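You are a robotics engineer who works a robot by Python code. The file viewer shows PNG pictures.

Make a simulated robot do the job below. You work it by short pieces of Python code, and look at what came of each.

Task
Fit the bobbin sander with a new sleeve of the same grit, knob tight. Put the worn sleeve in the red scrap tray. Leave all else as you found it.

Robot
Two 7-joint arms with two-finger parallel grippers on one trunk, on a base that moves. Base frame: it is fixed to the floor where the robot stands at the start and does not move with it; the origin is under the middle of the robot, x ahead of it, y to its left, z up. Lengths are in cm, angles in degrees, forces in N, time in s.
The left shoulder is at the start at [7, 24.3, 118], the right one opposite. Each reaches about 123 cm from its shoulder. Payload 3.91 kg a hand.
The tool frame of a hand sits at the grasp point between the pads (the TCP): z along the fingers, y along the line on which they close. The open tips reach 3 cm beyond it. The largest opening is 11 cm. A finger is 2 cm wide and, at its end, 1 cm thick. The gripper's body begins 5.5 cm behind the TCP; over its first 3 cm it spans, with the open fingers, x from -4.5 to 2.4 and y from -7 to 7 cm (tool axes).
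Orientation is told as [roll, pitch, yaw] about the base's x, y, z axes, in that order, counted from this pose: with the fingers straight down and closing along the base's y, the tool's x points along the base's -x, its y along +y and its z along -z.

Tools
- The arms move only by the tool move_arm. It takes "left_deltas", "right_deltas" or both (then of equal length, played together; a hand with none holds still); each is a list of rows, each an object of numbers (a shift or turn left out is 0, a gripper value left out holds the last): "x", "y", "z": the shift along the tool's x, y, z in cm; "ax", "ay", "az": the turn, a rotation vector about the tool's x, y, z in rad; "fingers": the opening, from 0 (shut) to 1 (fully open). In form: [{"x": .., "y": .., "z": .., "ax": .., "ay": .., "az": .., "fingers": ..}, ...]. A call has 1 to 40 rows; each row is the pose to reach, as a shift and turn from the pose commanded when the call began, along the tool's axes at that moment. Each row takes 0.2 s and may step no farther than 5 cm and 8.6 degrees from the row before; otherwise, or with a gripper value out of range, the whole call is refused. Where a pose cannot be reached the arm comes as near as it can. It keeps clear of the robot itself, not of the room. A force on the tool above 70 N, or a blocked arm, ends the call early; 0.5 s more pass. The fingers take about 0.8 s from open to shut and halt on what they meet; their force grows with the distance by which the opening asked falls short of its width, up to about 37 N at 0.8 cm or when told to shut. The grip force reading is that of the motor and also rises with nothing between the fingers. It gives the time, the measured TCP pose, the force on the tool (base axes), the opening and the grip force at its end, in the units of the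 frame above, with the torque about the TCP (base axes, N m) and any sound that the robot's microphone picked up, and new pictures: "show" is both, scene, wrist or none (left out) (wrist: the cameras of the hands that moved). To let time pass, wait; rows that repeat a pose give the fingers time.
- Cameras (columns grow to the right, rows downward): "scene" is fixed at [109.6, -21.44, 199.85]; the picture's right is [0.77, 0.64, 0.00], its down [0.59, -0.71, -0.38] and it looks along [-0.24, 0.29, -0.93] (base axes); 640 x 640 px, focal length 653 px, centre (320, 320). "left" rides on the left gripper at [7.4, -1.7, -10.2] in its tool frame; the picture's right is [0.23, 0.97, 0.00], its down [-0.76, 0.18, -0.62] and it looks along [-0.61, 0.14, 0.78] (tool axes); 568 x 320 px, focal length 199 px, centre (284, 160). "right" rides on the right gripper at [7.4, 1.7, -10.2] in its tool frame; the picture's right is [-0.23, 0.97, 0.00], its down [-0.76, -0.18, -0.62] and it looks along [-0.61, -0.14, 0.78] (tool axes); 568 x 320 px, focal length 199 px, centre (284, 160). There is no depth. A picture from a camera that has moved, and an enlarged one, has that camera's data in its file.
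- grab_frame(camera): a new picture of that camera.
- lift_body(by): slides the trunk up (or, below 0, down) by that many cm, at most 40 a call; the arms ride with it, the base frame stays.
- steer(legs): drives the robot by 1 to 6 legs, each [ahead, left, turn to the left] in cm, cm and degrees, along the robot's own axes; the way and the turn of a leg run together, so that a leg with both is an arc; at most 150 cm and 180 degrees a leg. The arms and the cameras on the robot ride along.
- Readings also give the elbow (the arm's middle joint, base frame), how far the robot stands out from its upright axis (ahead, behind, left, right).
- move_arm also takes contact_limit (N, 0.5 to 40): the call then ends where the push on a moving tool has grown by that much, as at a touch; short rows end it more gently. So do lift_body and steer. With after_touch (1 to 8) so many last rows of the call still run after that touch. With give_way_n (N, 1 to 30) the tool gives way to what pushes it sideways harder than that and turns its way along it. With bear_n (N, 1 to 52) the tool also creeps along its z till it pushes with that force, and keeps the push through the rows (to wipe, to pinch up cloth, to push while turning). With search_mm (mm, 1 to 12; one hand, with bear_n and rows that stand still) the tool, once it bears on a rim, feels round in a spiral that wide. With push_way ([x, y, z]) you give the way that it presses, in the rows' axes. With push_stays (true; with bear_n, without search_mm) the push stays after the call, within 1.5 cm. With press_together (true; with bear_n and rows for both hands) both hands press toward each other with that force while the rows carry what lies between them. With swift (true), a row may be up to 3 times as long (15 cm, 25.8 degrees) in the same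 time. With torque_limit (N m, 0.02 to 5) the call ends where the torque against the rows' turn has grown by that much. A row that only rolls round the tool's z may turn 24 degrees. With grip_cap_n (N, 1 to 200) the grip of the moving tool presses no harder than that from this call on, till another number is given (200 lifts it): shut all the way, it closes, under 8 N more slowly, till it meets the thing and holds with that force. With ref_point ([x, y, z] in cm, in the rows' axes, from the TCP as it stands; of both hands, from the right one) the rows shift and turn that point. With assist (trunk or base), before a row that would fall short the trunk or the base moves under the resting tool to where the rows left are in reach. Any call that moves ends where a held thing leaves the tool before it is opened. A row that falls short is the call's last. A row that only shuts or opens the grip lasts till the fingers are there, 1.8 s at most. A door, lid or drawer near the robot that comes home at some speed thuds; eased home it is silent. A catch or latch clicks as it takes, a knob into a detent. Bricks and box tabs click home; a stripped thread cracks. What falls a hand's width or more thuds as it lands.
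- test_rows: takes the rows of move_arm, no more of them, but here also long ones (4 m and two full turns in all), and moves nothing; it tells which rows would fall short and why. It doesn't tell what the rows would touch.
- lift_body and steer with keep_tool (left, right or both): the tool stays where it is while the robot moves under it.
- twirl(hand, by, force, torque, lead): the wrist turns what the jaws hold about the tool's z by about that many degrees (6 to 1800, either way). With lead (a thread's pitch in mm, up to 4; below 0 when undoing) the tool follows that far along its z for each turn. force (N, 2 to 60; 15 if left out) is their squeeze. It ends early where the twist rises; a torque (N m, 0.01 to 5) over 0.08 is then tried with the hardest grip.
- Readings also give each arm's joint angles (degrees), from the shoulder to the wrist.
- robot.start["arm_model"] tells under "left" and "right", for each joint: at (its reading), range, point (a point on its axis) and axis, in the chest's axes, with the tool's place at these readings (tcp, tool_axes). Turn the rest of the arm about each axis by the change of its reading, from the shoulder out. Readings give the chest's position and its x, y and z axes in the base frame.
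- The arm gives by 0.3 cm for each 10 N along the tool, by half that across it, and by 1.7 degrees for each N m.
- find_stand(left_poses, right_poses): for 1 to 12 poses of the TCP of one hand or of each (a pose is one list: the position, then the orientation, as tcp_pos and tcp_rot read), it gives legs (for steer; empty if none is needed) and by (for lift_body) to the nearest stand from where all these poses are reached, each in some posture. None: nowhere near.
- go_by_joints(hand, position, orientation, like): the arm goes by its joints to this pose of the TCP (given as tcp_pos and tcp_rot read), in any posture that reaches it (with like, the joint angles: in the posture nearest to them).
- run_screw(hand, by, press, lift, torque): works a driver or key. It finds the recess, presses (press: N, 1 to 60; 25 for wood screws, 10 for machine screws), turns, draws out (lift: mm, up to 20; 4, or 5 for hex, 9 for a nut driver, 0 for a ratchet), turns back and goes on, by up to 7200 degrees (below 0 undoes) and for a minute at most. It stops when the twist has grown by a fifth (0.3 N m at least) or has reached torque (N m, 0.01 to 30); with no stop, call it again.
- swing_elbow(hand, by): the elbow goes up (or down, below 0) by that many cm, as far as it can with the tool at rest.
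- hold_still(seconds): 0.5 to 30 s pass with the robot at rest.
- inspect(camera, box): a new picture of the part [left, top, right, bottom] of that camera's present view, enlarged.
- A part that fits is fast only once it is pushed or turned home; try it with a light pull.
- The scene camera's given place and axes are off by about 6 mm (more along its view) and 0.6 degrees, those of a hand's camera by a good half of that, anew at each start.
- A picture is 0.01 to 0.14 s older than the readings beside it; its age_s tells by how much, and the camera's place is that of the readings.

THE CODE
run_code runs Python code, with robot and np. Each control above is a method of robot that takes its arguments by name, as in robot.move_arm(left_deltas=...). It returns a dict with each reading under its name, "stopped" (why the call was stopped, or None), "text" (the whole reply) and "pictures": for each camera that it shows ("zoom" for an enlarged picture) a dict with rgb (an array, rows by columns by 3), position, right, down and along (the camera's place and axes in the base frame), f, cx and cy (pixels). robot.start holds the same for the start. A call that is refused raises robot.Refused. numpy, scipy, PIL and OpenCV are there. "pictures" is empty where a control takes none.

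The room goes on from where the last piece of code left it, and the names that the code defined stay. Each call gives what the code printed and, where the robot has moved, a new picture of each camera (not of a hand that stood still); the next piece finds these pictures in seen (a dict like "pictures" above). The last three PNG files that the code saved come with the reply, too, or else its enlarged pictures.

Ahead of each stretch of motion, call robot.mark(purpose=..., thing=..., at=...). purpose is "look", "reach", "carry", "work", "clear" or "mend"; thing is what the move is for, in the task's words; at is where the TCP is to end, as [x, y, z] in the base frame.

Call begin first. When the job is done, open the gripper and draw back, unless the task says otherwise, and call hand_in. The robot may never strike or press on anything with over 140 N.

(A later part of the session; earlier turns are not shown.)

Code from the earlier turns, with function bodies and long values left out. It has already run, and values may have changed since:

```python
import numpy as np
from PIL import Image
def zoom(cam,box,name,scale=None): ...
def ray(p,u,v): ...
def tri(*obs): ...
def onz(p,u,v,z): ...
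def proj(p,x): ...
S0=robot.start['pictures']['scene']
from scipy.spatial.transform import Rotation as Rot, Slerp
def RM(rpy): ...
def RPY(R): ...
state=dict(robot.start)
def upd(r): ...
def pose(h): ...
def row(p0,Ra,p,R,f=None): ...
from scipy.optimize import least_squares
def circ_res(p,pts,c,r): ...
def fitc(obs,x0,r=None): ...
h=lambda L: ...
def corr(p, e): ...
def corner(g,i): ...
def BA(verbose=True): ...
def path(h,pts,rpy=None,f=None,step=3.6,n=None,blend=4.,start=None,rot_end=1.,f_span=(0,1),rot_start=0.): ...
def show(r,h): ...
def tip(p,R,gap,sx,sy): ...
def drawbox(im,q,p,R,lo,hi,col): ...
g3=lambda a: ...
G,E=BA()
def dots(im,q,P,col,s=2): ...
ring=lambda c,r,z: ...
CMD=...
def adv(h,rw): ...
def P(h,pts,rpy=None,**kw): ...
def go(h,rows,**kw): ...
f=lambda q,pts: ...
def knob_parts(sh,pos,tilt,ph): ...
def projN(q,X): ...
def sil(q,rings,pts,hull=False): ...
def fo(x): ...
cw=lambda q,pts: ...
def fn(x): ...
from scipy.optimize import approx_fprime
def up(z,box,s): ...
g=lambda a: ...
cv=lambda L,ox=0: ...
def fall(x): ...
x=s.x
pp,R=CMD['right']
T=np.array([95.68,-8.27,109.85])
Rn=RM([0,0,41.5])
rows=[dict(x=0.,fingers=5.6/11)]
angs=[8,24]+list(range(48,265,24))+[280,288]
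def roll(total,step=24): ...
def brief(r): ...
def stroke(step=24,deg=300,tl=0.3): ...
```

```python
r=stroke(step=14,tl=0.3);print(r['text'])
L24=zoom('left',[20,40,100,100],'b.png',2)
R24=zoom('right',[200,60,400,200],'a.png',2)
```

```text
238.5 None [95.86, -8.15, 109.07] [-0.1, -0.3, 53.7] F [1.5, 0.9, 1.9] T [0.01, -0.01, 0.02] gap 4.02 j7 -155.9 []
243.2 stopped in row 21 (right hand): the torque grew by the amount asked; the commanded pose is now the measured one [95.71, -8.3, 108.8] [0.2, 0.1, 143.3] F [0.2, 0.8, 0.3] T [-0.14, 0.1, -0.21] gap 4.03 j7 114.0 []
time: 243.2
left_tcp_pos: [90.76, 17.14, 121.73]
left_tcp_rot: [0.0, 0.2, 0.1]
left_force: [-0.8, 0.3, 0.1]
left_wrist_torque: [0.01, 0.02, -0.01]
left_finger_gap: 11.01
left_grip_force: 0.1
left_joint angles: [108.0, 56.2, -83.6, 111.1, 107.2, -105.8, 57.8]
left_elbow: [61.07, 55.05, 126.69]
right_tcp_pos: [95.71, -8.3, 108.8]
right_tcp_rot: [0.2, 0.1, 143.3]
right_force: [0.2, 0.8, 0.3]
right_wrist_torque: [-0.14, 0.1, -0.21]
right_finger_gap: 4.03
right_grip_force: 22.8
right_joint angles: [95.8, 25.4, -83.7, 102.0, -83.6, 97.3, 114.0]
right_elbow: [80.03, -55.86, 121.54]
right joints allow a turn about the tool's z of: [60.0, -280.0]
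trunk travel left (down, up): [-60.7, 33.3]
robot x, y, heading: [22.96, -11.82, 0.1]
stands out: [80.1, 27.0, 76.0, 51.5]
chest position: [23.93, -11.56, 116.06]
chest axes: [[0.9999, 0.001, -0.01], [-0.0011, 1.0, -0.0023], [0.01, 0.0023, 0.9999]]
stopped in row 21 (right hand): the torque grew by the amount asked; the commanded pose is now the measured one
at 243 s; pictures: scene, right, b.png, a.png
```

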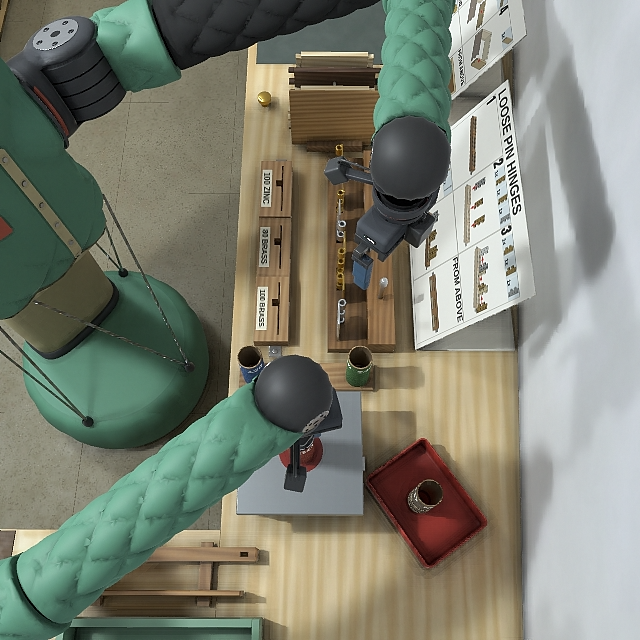

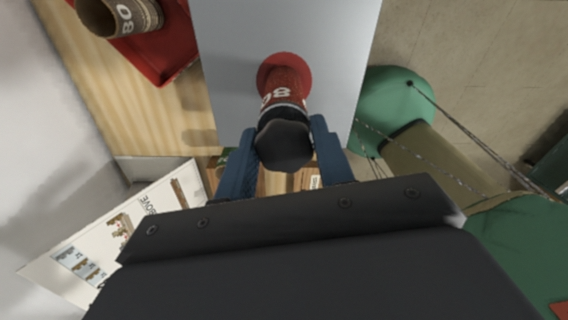

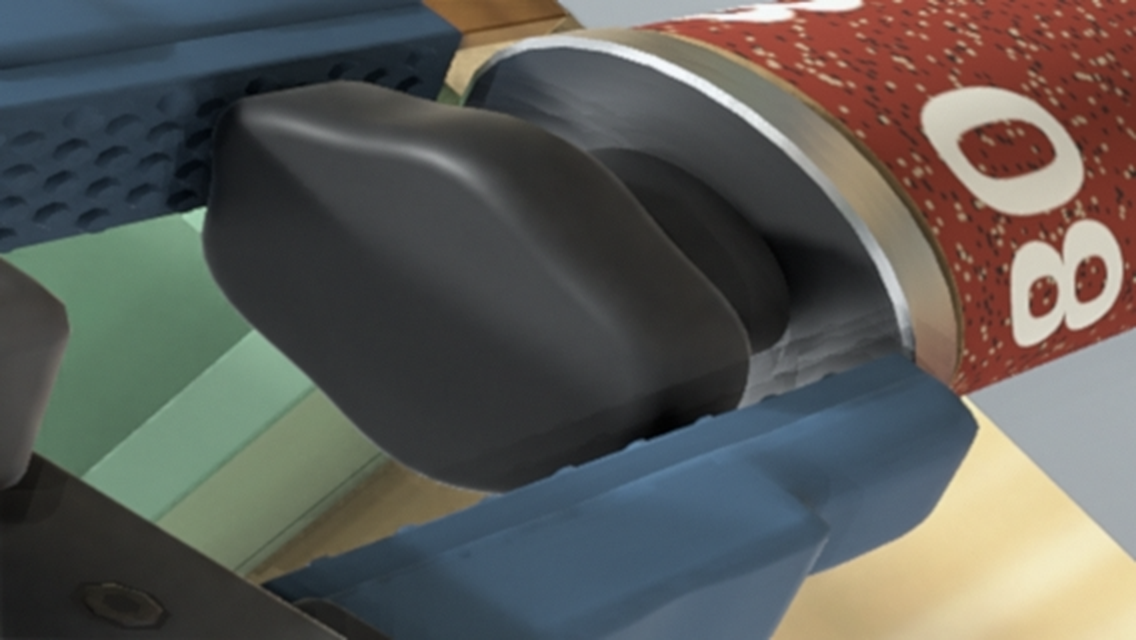

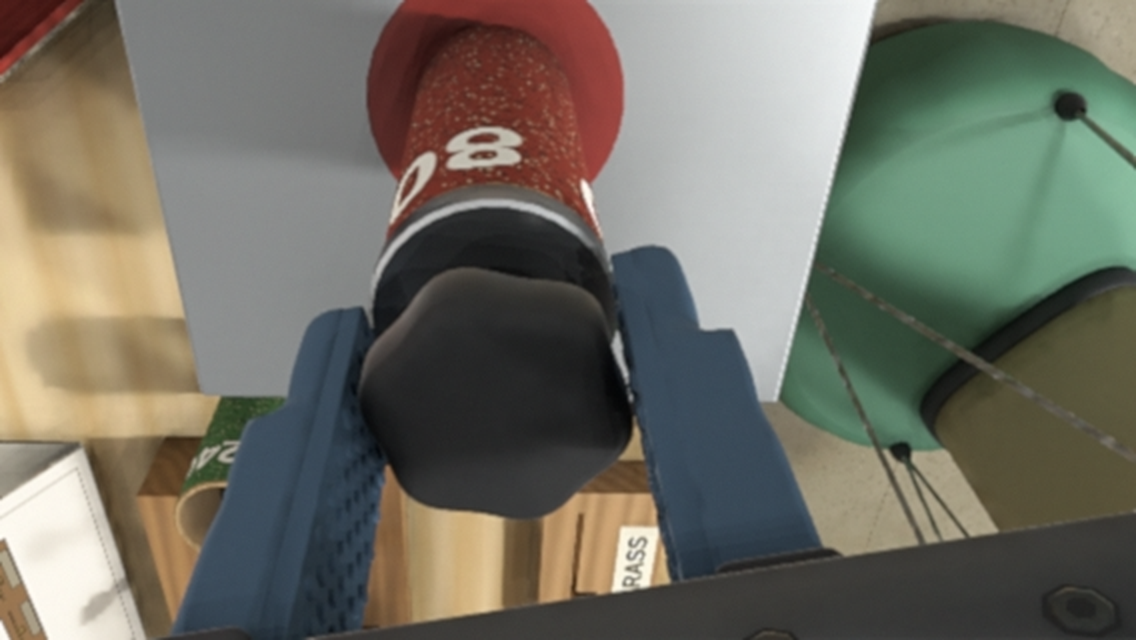

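```python
robot.mark(purpose='work',thing='knob',at=[95.7,-8.3,108.8])
rows=[dict(az=0.,fingers=0.)]+[dict(az=float(np.radians(a))) for a in (3,7,11,15,19,22)]
r=upd(robot.move_arm(right_deltas=rows,grip_cap_n=200,torque_limit=0.85));brief(r)
L25=zoom('left',[20,40,100,100],'b.png',2)
R25=zoom('right',[200,60,400,200],'a.png',2)
```

```text
245.8 None [95.69, -8.27, 108.8] [-0.1, 0.0, 123.1] F [2.5, 1.5, -0.2] T [0.03, -0.05, 0.74] gap 3.98 j7 134.3 []
at 246 s; pictures: scene, right, b.png, a.png
```

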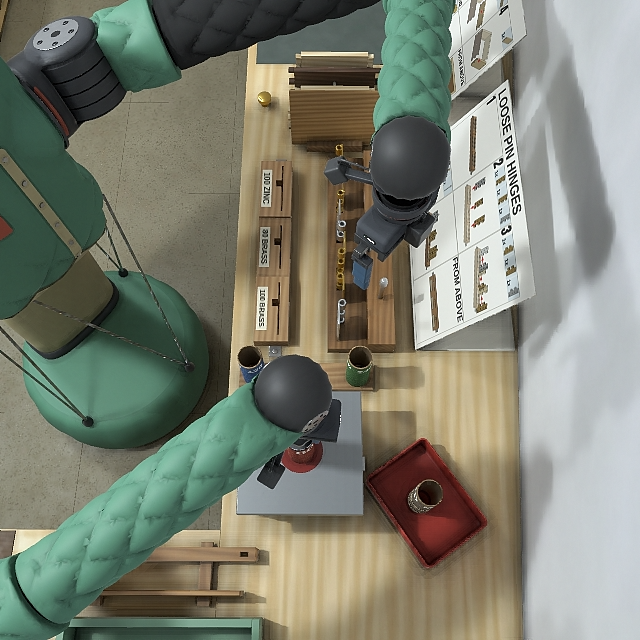

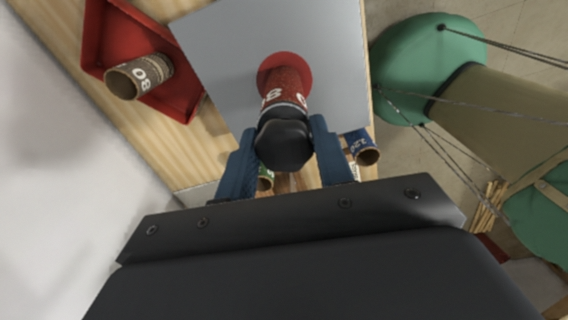

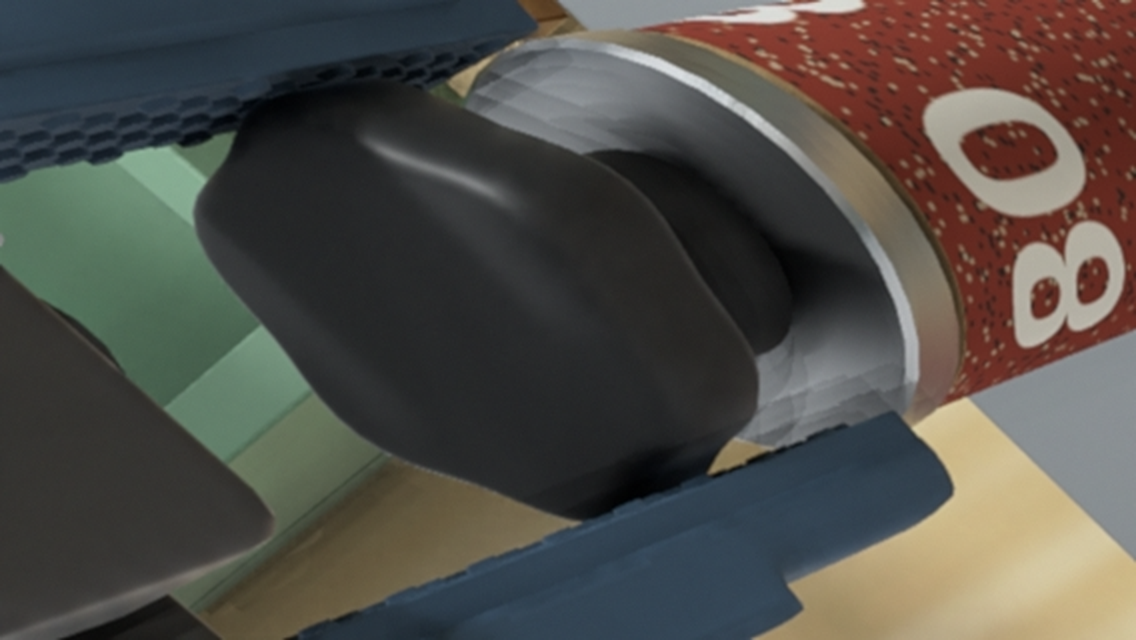

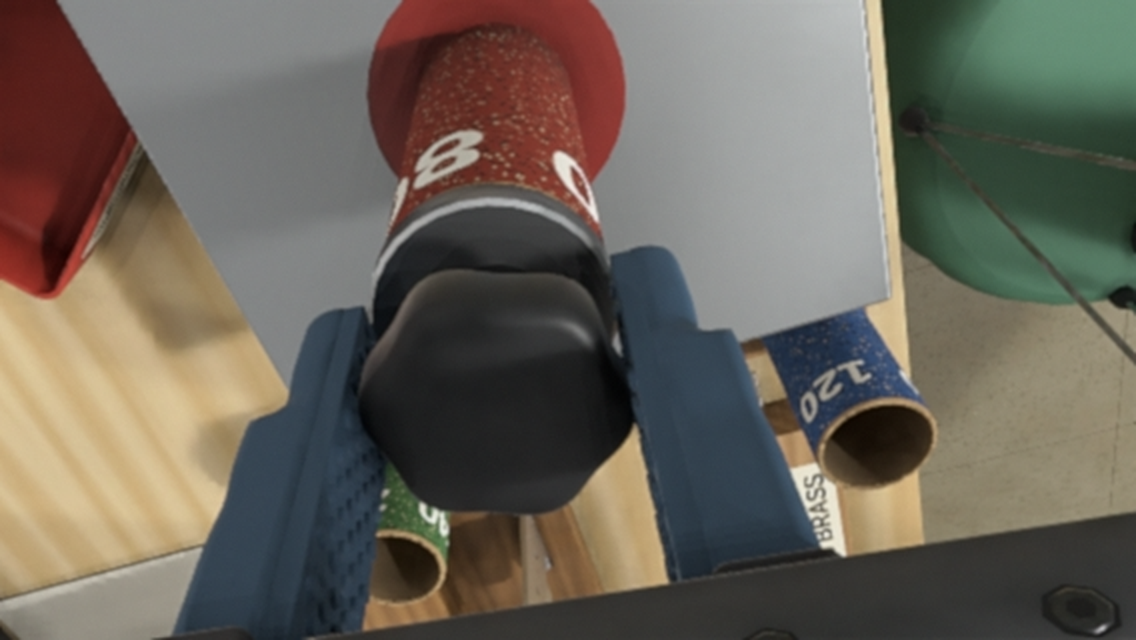

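```python
SHP=x[:6] if len(np.atleast_1d(x))==26 else np.array([1.98,.1,1.4,1.08,3.08,.28])
def phase(z,pts,npts=(),ph0=20,zfix=None):
    q=corr(z,E['left'] if z['cx']>800 else E['right']);best=None
    for p0 in(0,20,40):
        def f(v):
            H,N=knob_parts(SHP,v[:3],[0,0],v[3]);return np.r_[sil(q,H,h(pts)),sil(q,N,h(npts),True) if len(npts) else [],(v[2]-108.5)*.2]
        e=np.array([.01,.01,.01,.3]);s=least_squares(f,[95.8,-8.3,108.5,p0],jac=lambda v:approx_fprime(v,f,e),x_scale=e)
        if best is None or s.cost<best.cost:best=s
    return best.x[:3].round(2),round(best.x[3]%60,1),np.abs(best.fun).max().round(3)
print('L24',phase(L24,[(235,103),(290,89),(350,82),(430,100),(510,116),(570,145),(620,185),(680,255),(735,312),(750,355),(745,395),(490,492),(440,481),(380,447),(315,383),(250,325),(210,270),(203,230),(211,160)]))
print('L25',phase(L25,[(235,135),(222,165),(196,205),(205,250),(260,325),(310,385),(345,425),(400,460),(480,485),(560,516),(710,470),(735,437),(757,400),(750,350),(700,275),(660,215),(610,168),(540,141),(470,110),(420,88)]))
print('R24',phase(R24,[(465,268),(430,283),(400,320),(370,350),(360,395),(385,450),(410,495),(450,508),(520,519),(555,508),(585,480),(620,455),(633,420),(615,360),(600,305),(575,286),(520,278)]))
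print('R25',phase(R25,[(450,269),(415,287),(390,330),(360,390),(385,450),(420,500),(460,513),(540,514),(572,500),(600,465),(633,425),(615,365),(595,305),(560,276),(510,273)]))
```

```text
L24 (array([ 95.88,  -8.35, 108.46]), np.float64(30.9), np.float64(0.08))
L25 (array([ 95.88,  -8.34, 108.46]), np.float64(18.3), np.float64(0.079))
R24 (array([ 95.86,  -7.98, 108.42]), np.float64(29.5), np.float64(0.024))
R25 (array([ 95.92,  -8.25, 108.41]), np.float64(15.5), np.float64(0.08))
at 246 s; pictures: none, as the robot has not moved
```

```python
rows=[dict(az=float(np.radians(a))) for a in (3,7,11,15,18)]
r=upd(robot.move_arm(right_deltas=rows,torque_limit=0.35));brief(r)
L26=zoom('left',[20,40,100,100],'b.png',2)
R26=zoom('right',[200,60,400,200],'a.png',2)
Image.fromarray((0.5*L26['rgb']+0.5*L25['rgb']).astype('uint8')).resize((1136,640),Image.LANCZOS).save('c.png')
```

```text
247.1 None [95.71, -8.3, 108.8] [0.0, 0.2, 105.1] F [-2.3, -2.6, 0.6] T [0.02, -0.02, 0.65] gap 4.01 j7 152.1 []
at 247 s; pictures: scene, right, b.png, a.png, c.png
```

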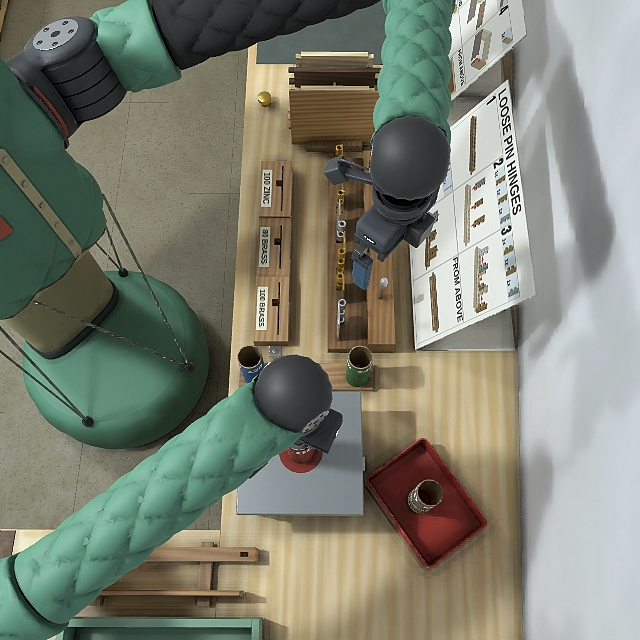

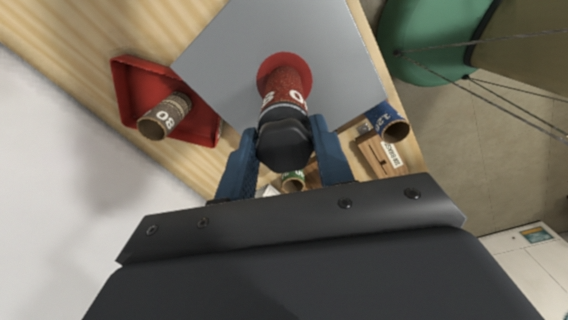

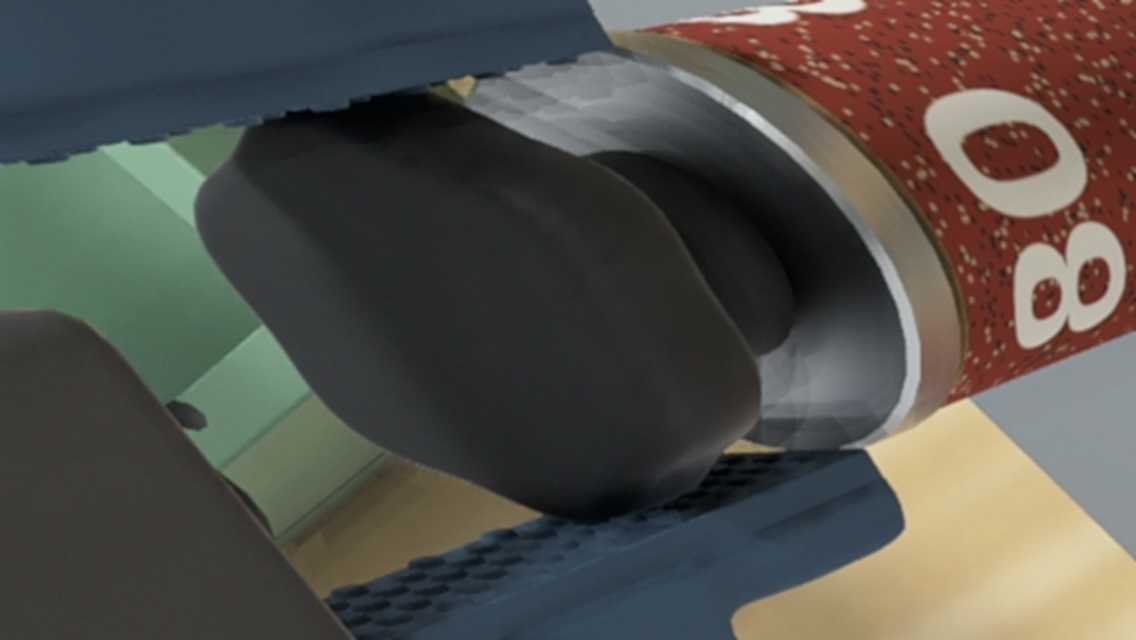

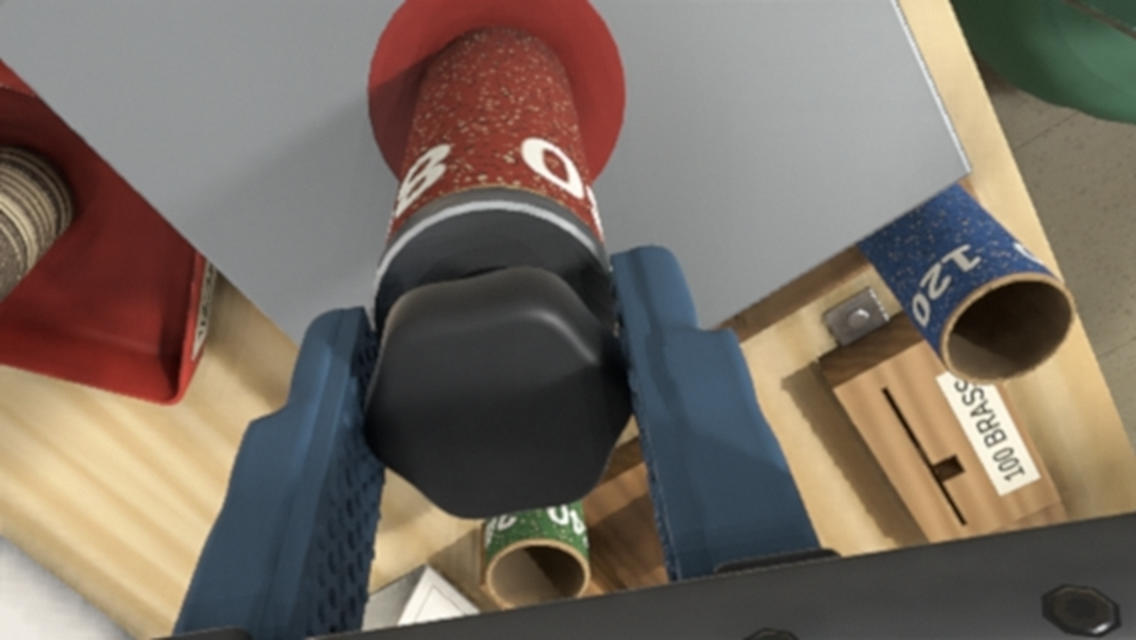

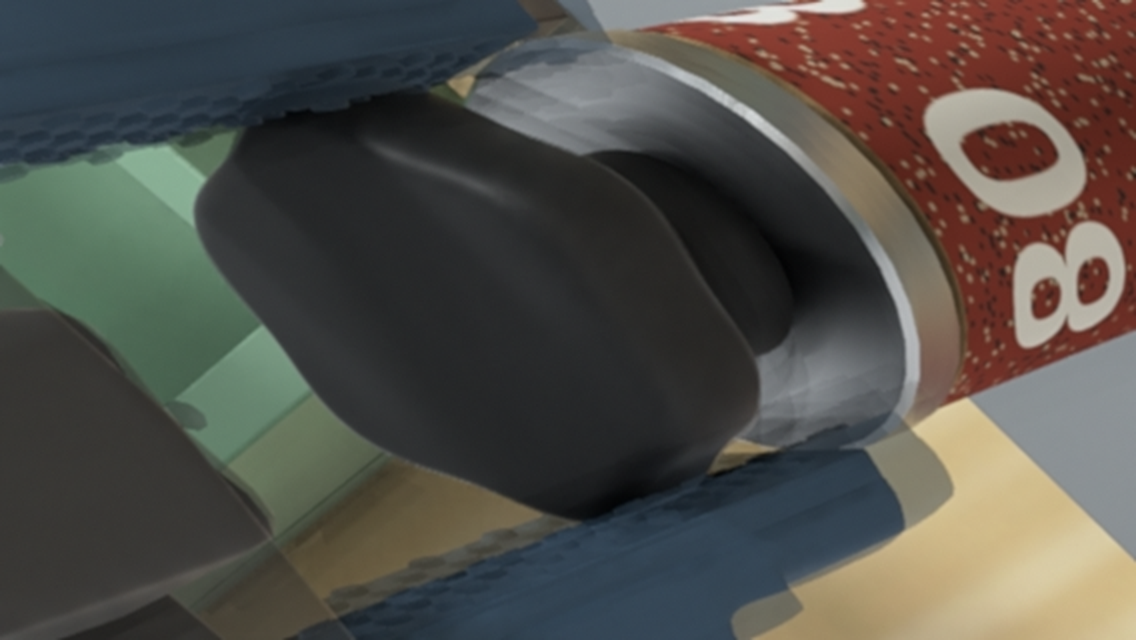

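```python
CMD['right']=pose('right');p=CMD['right'][0]
T=[88,-33,124]
robot.mark(purpose='clear',thing='knob',at=T)
rows=[dict(x=0.,fingers=6/11)]+P('right',[[p[0],p[1],118],T],[0,0,105],blend=4)
for i,a in enumerate(rows[1:]): a['fingers']=min(1.,(6+0.7*i)/11)
t=robot.test_rows(right_deltas=rows)['text'];print(t)
r=go('right',rows);print([k for k in state if 'sound' in k.lower() or 'hear' in k.lower()])
zf=zoom('scene',[220,330,510,590],'a.png')
L27=zoom('left',[10,10,190,130],'b.png',2)
S1=robot.grab_frame(camera='scene')['pictures']['scene']
Image.fromarray(np.hstack([S0['rgb'],S1['rgb']])).save('c.png')
```

```text
every row is in reach
t 250.6 stopped None
right {'tcp_pos': [87.42, -32.83, 123.64], 'tcp_rot': [-0.3, -0.2, 103.5], 'force': [-0.6, 0.3, 0.0], 'wrist_torque': [-0.01, 0.0, -0.01], 'finger_gap': 10.85, 'grip_force': 0.1, 'joint angles': [110.1, 51.2, -83.1, 114.7, -69.1, 104.2, 143.5], 'elbow': [64.3, -76.21, 129.52]}
cmd [ 88. -33. 124.] [  0.   0. 105.]
[]
at 251 s; pictures: scene, right, a.png, b.png, c.png
```

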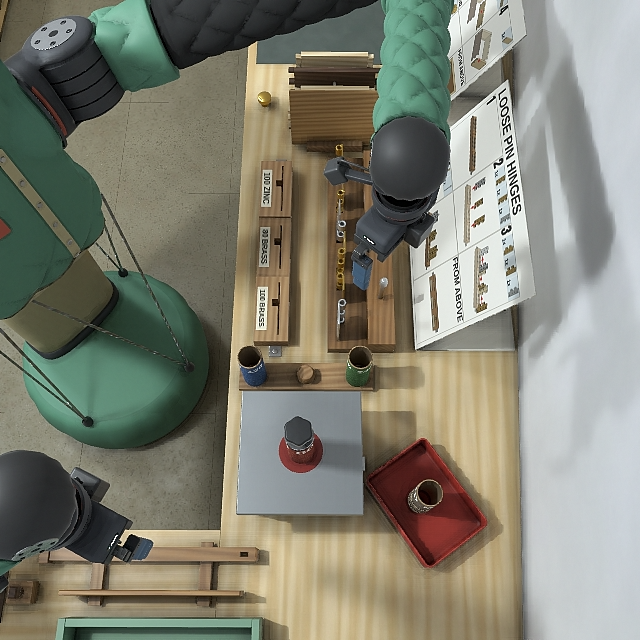

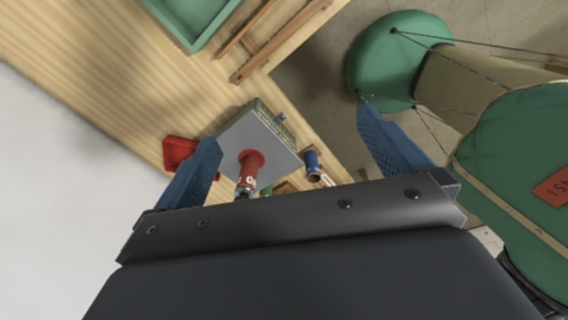

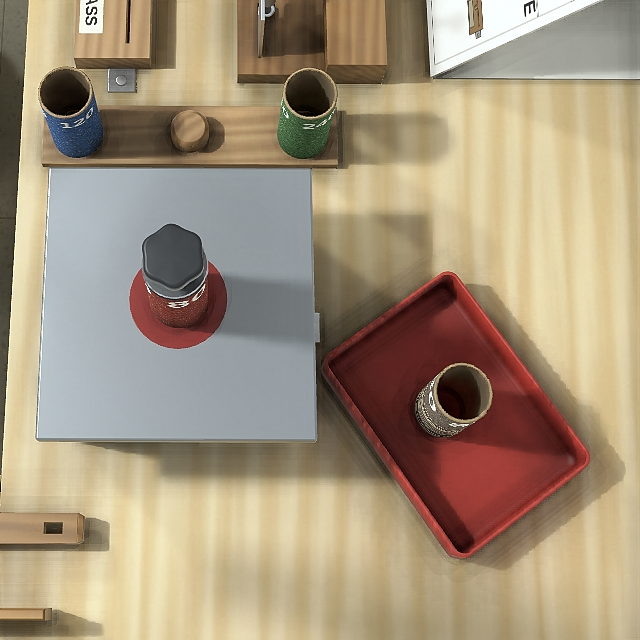

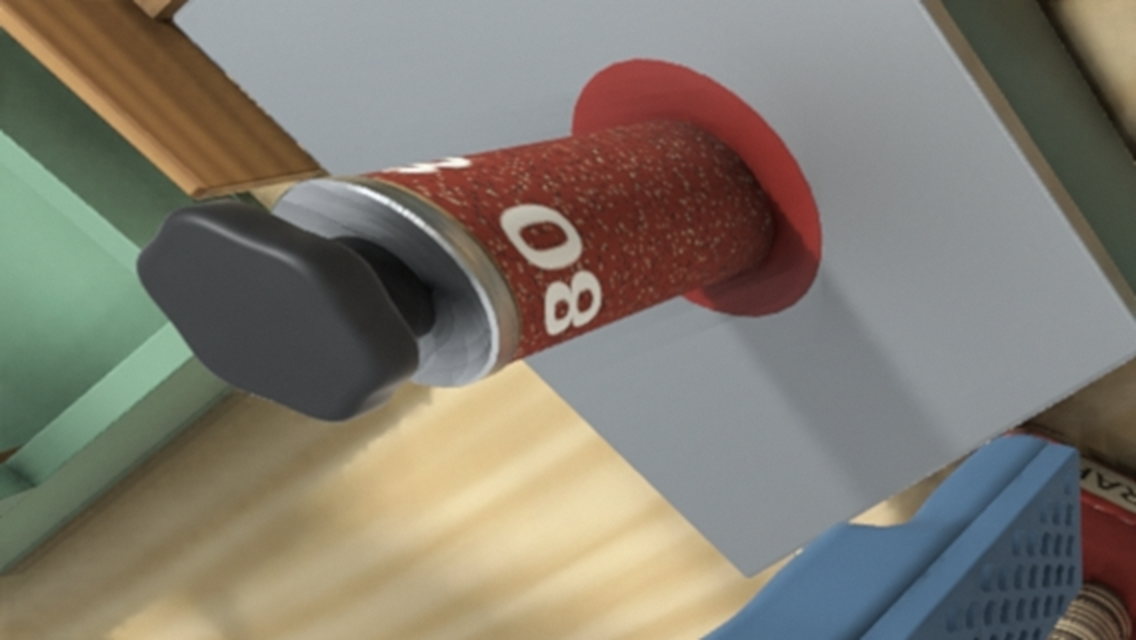

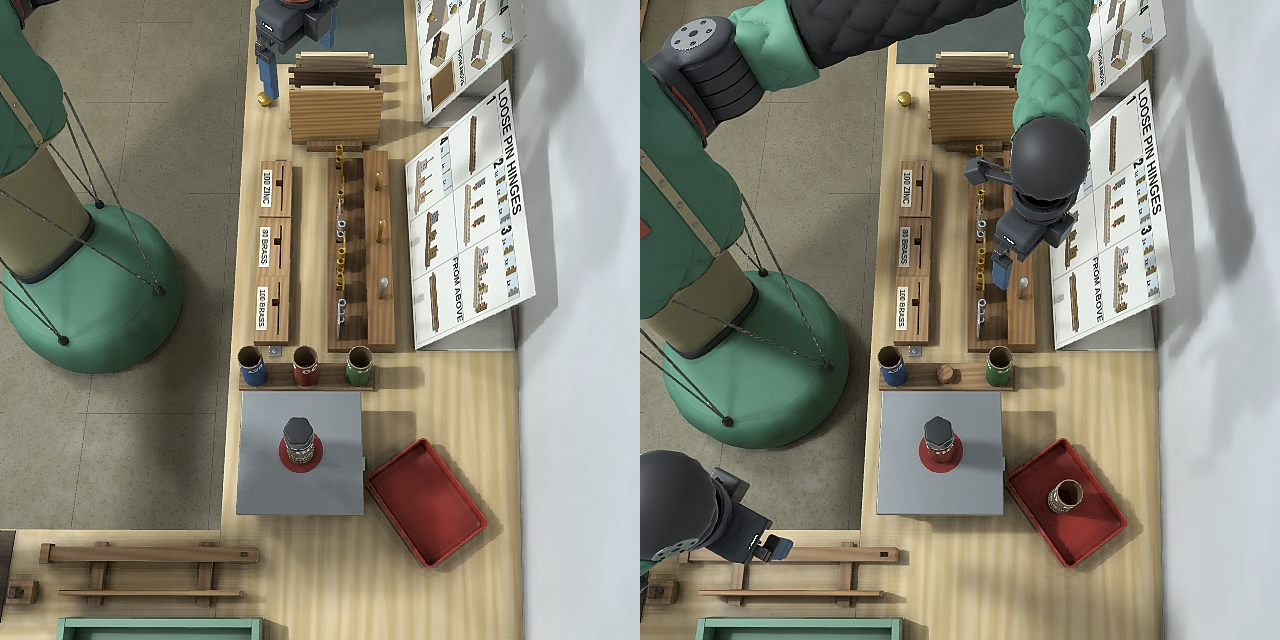

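Request:
hand_in()

```text
Handed in.
```

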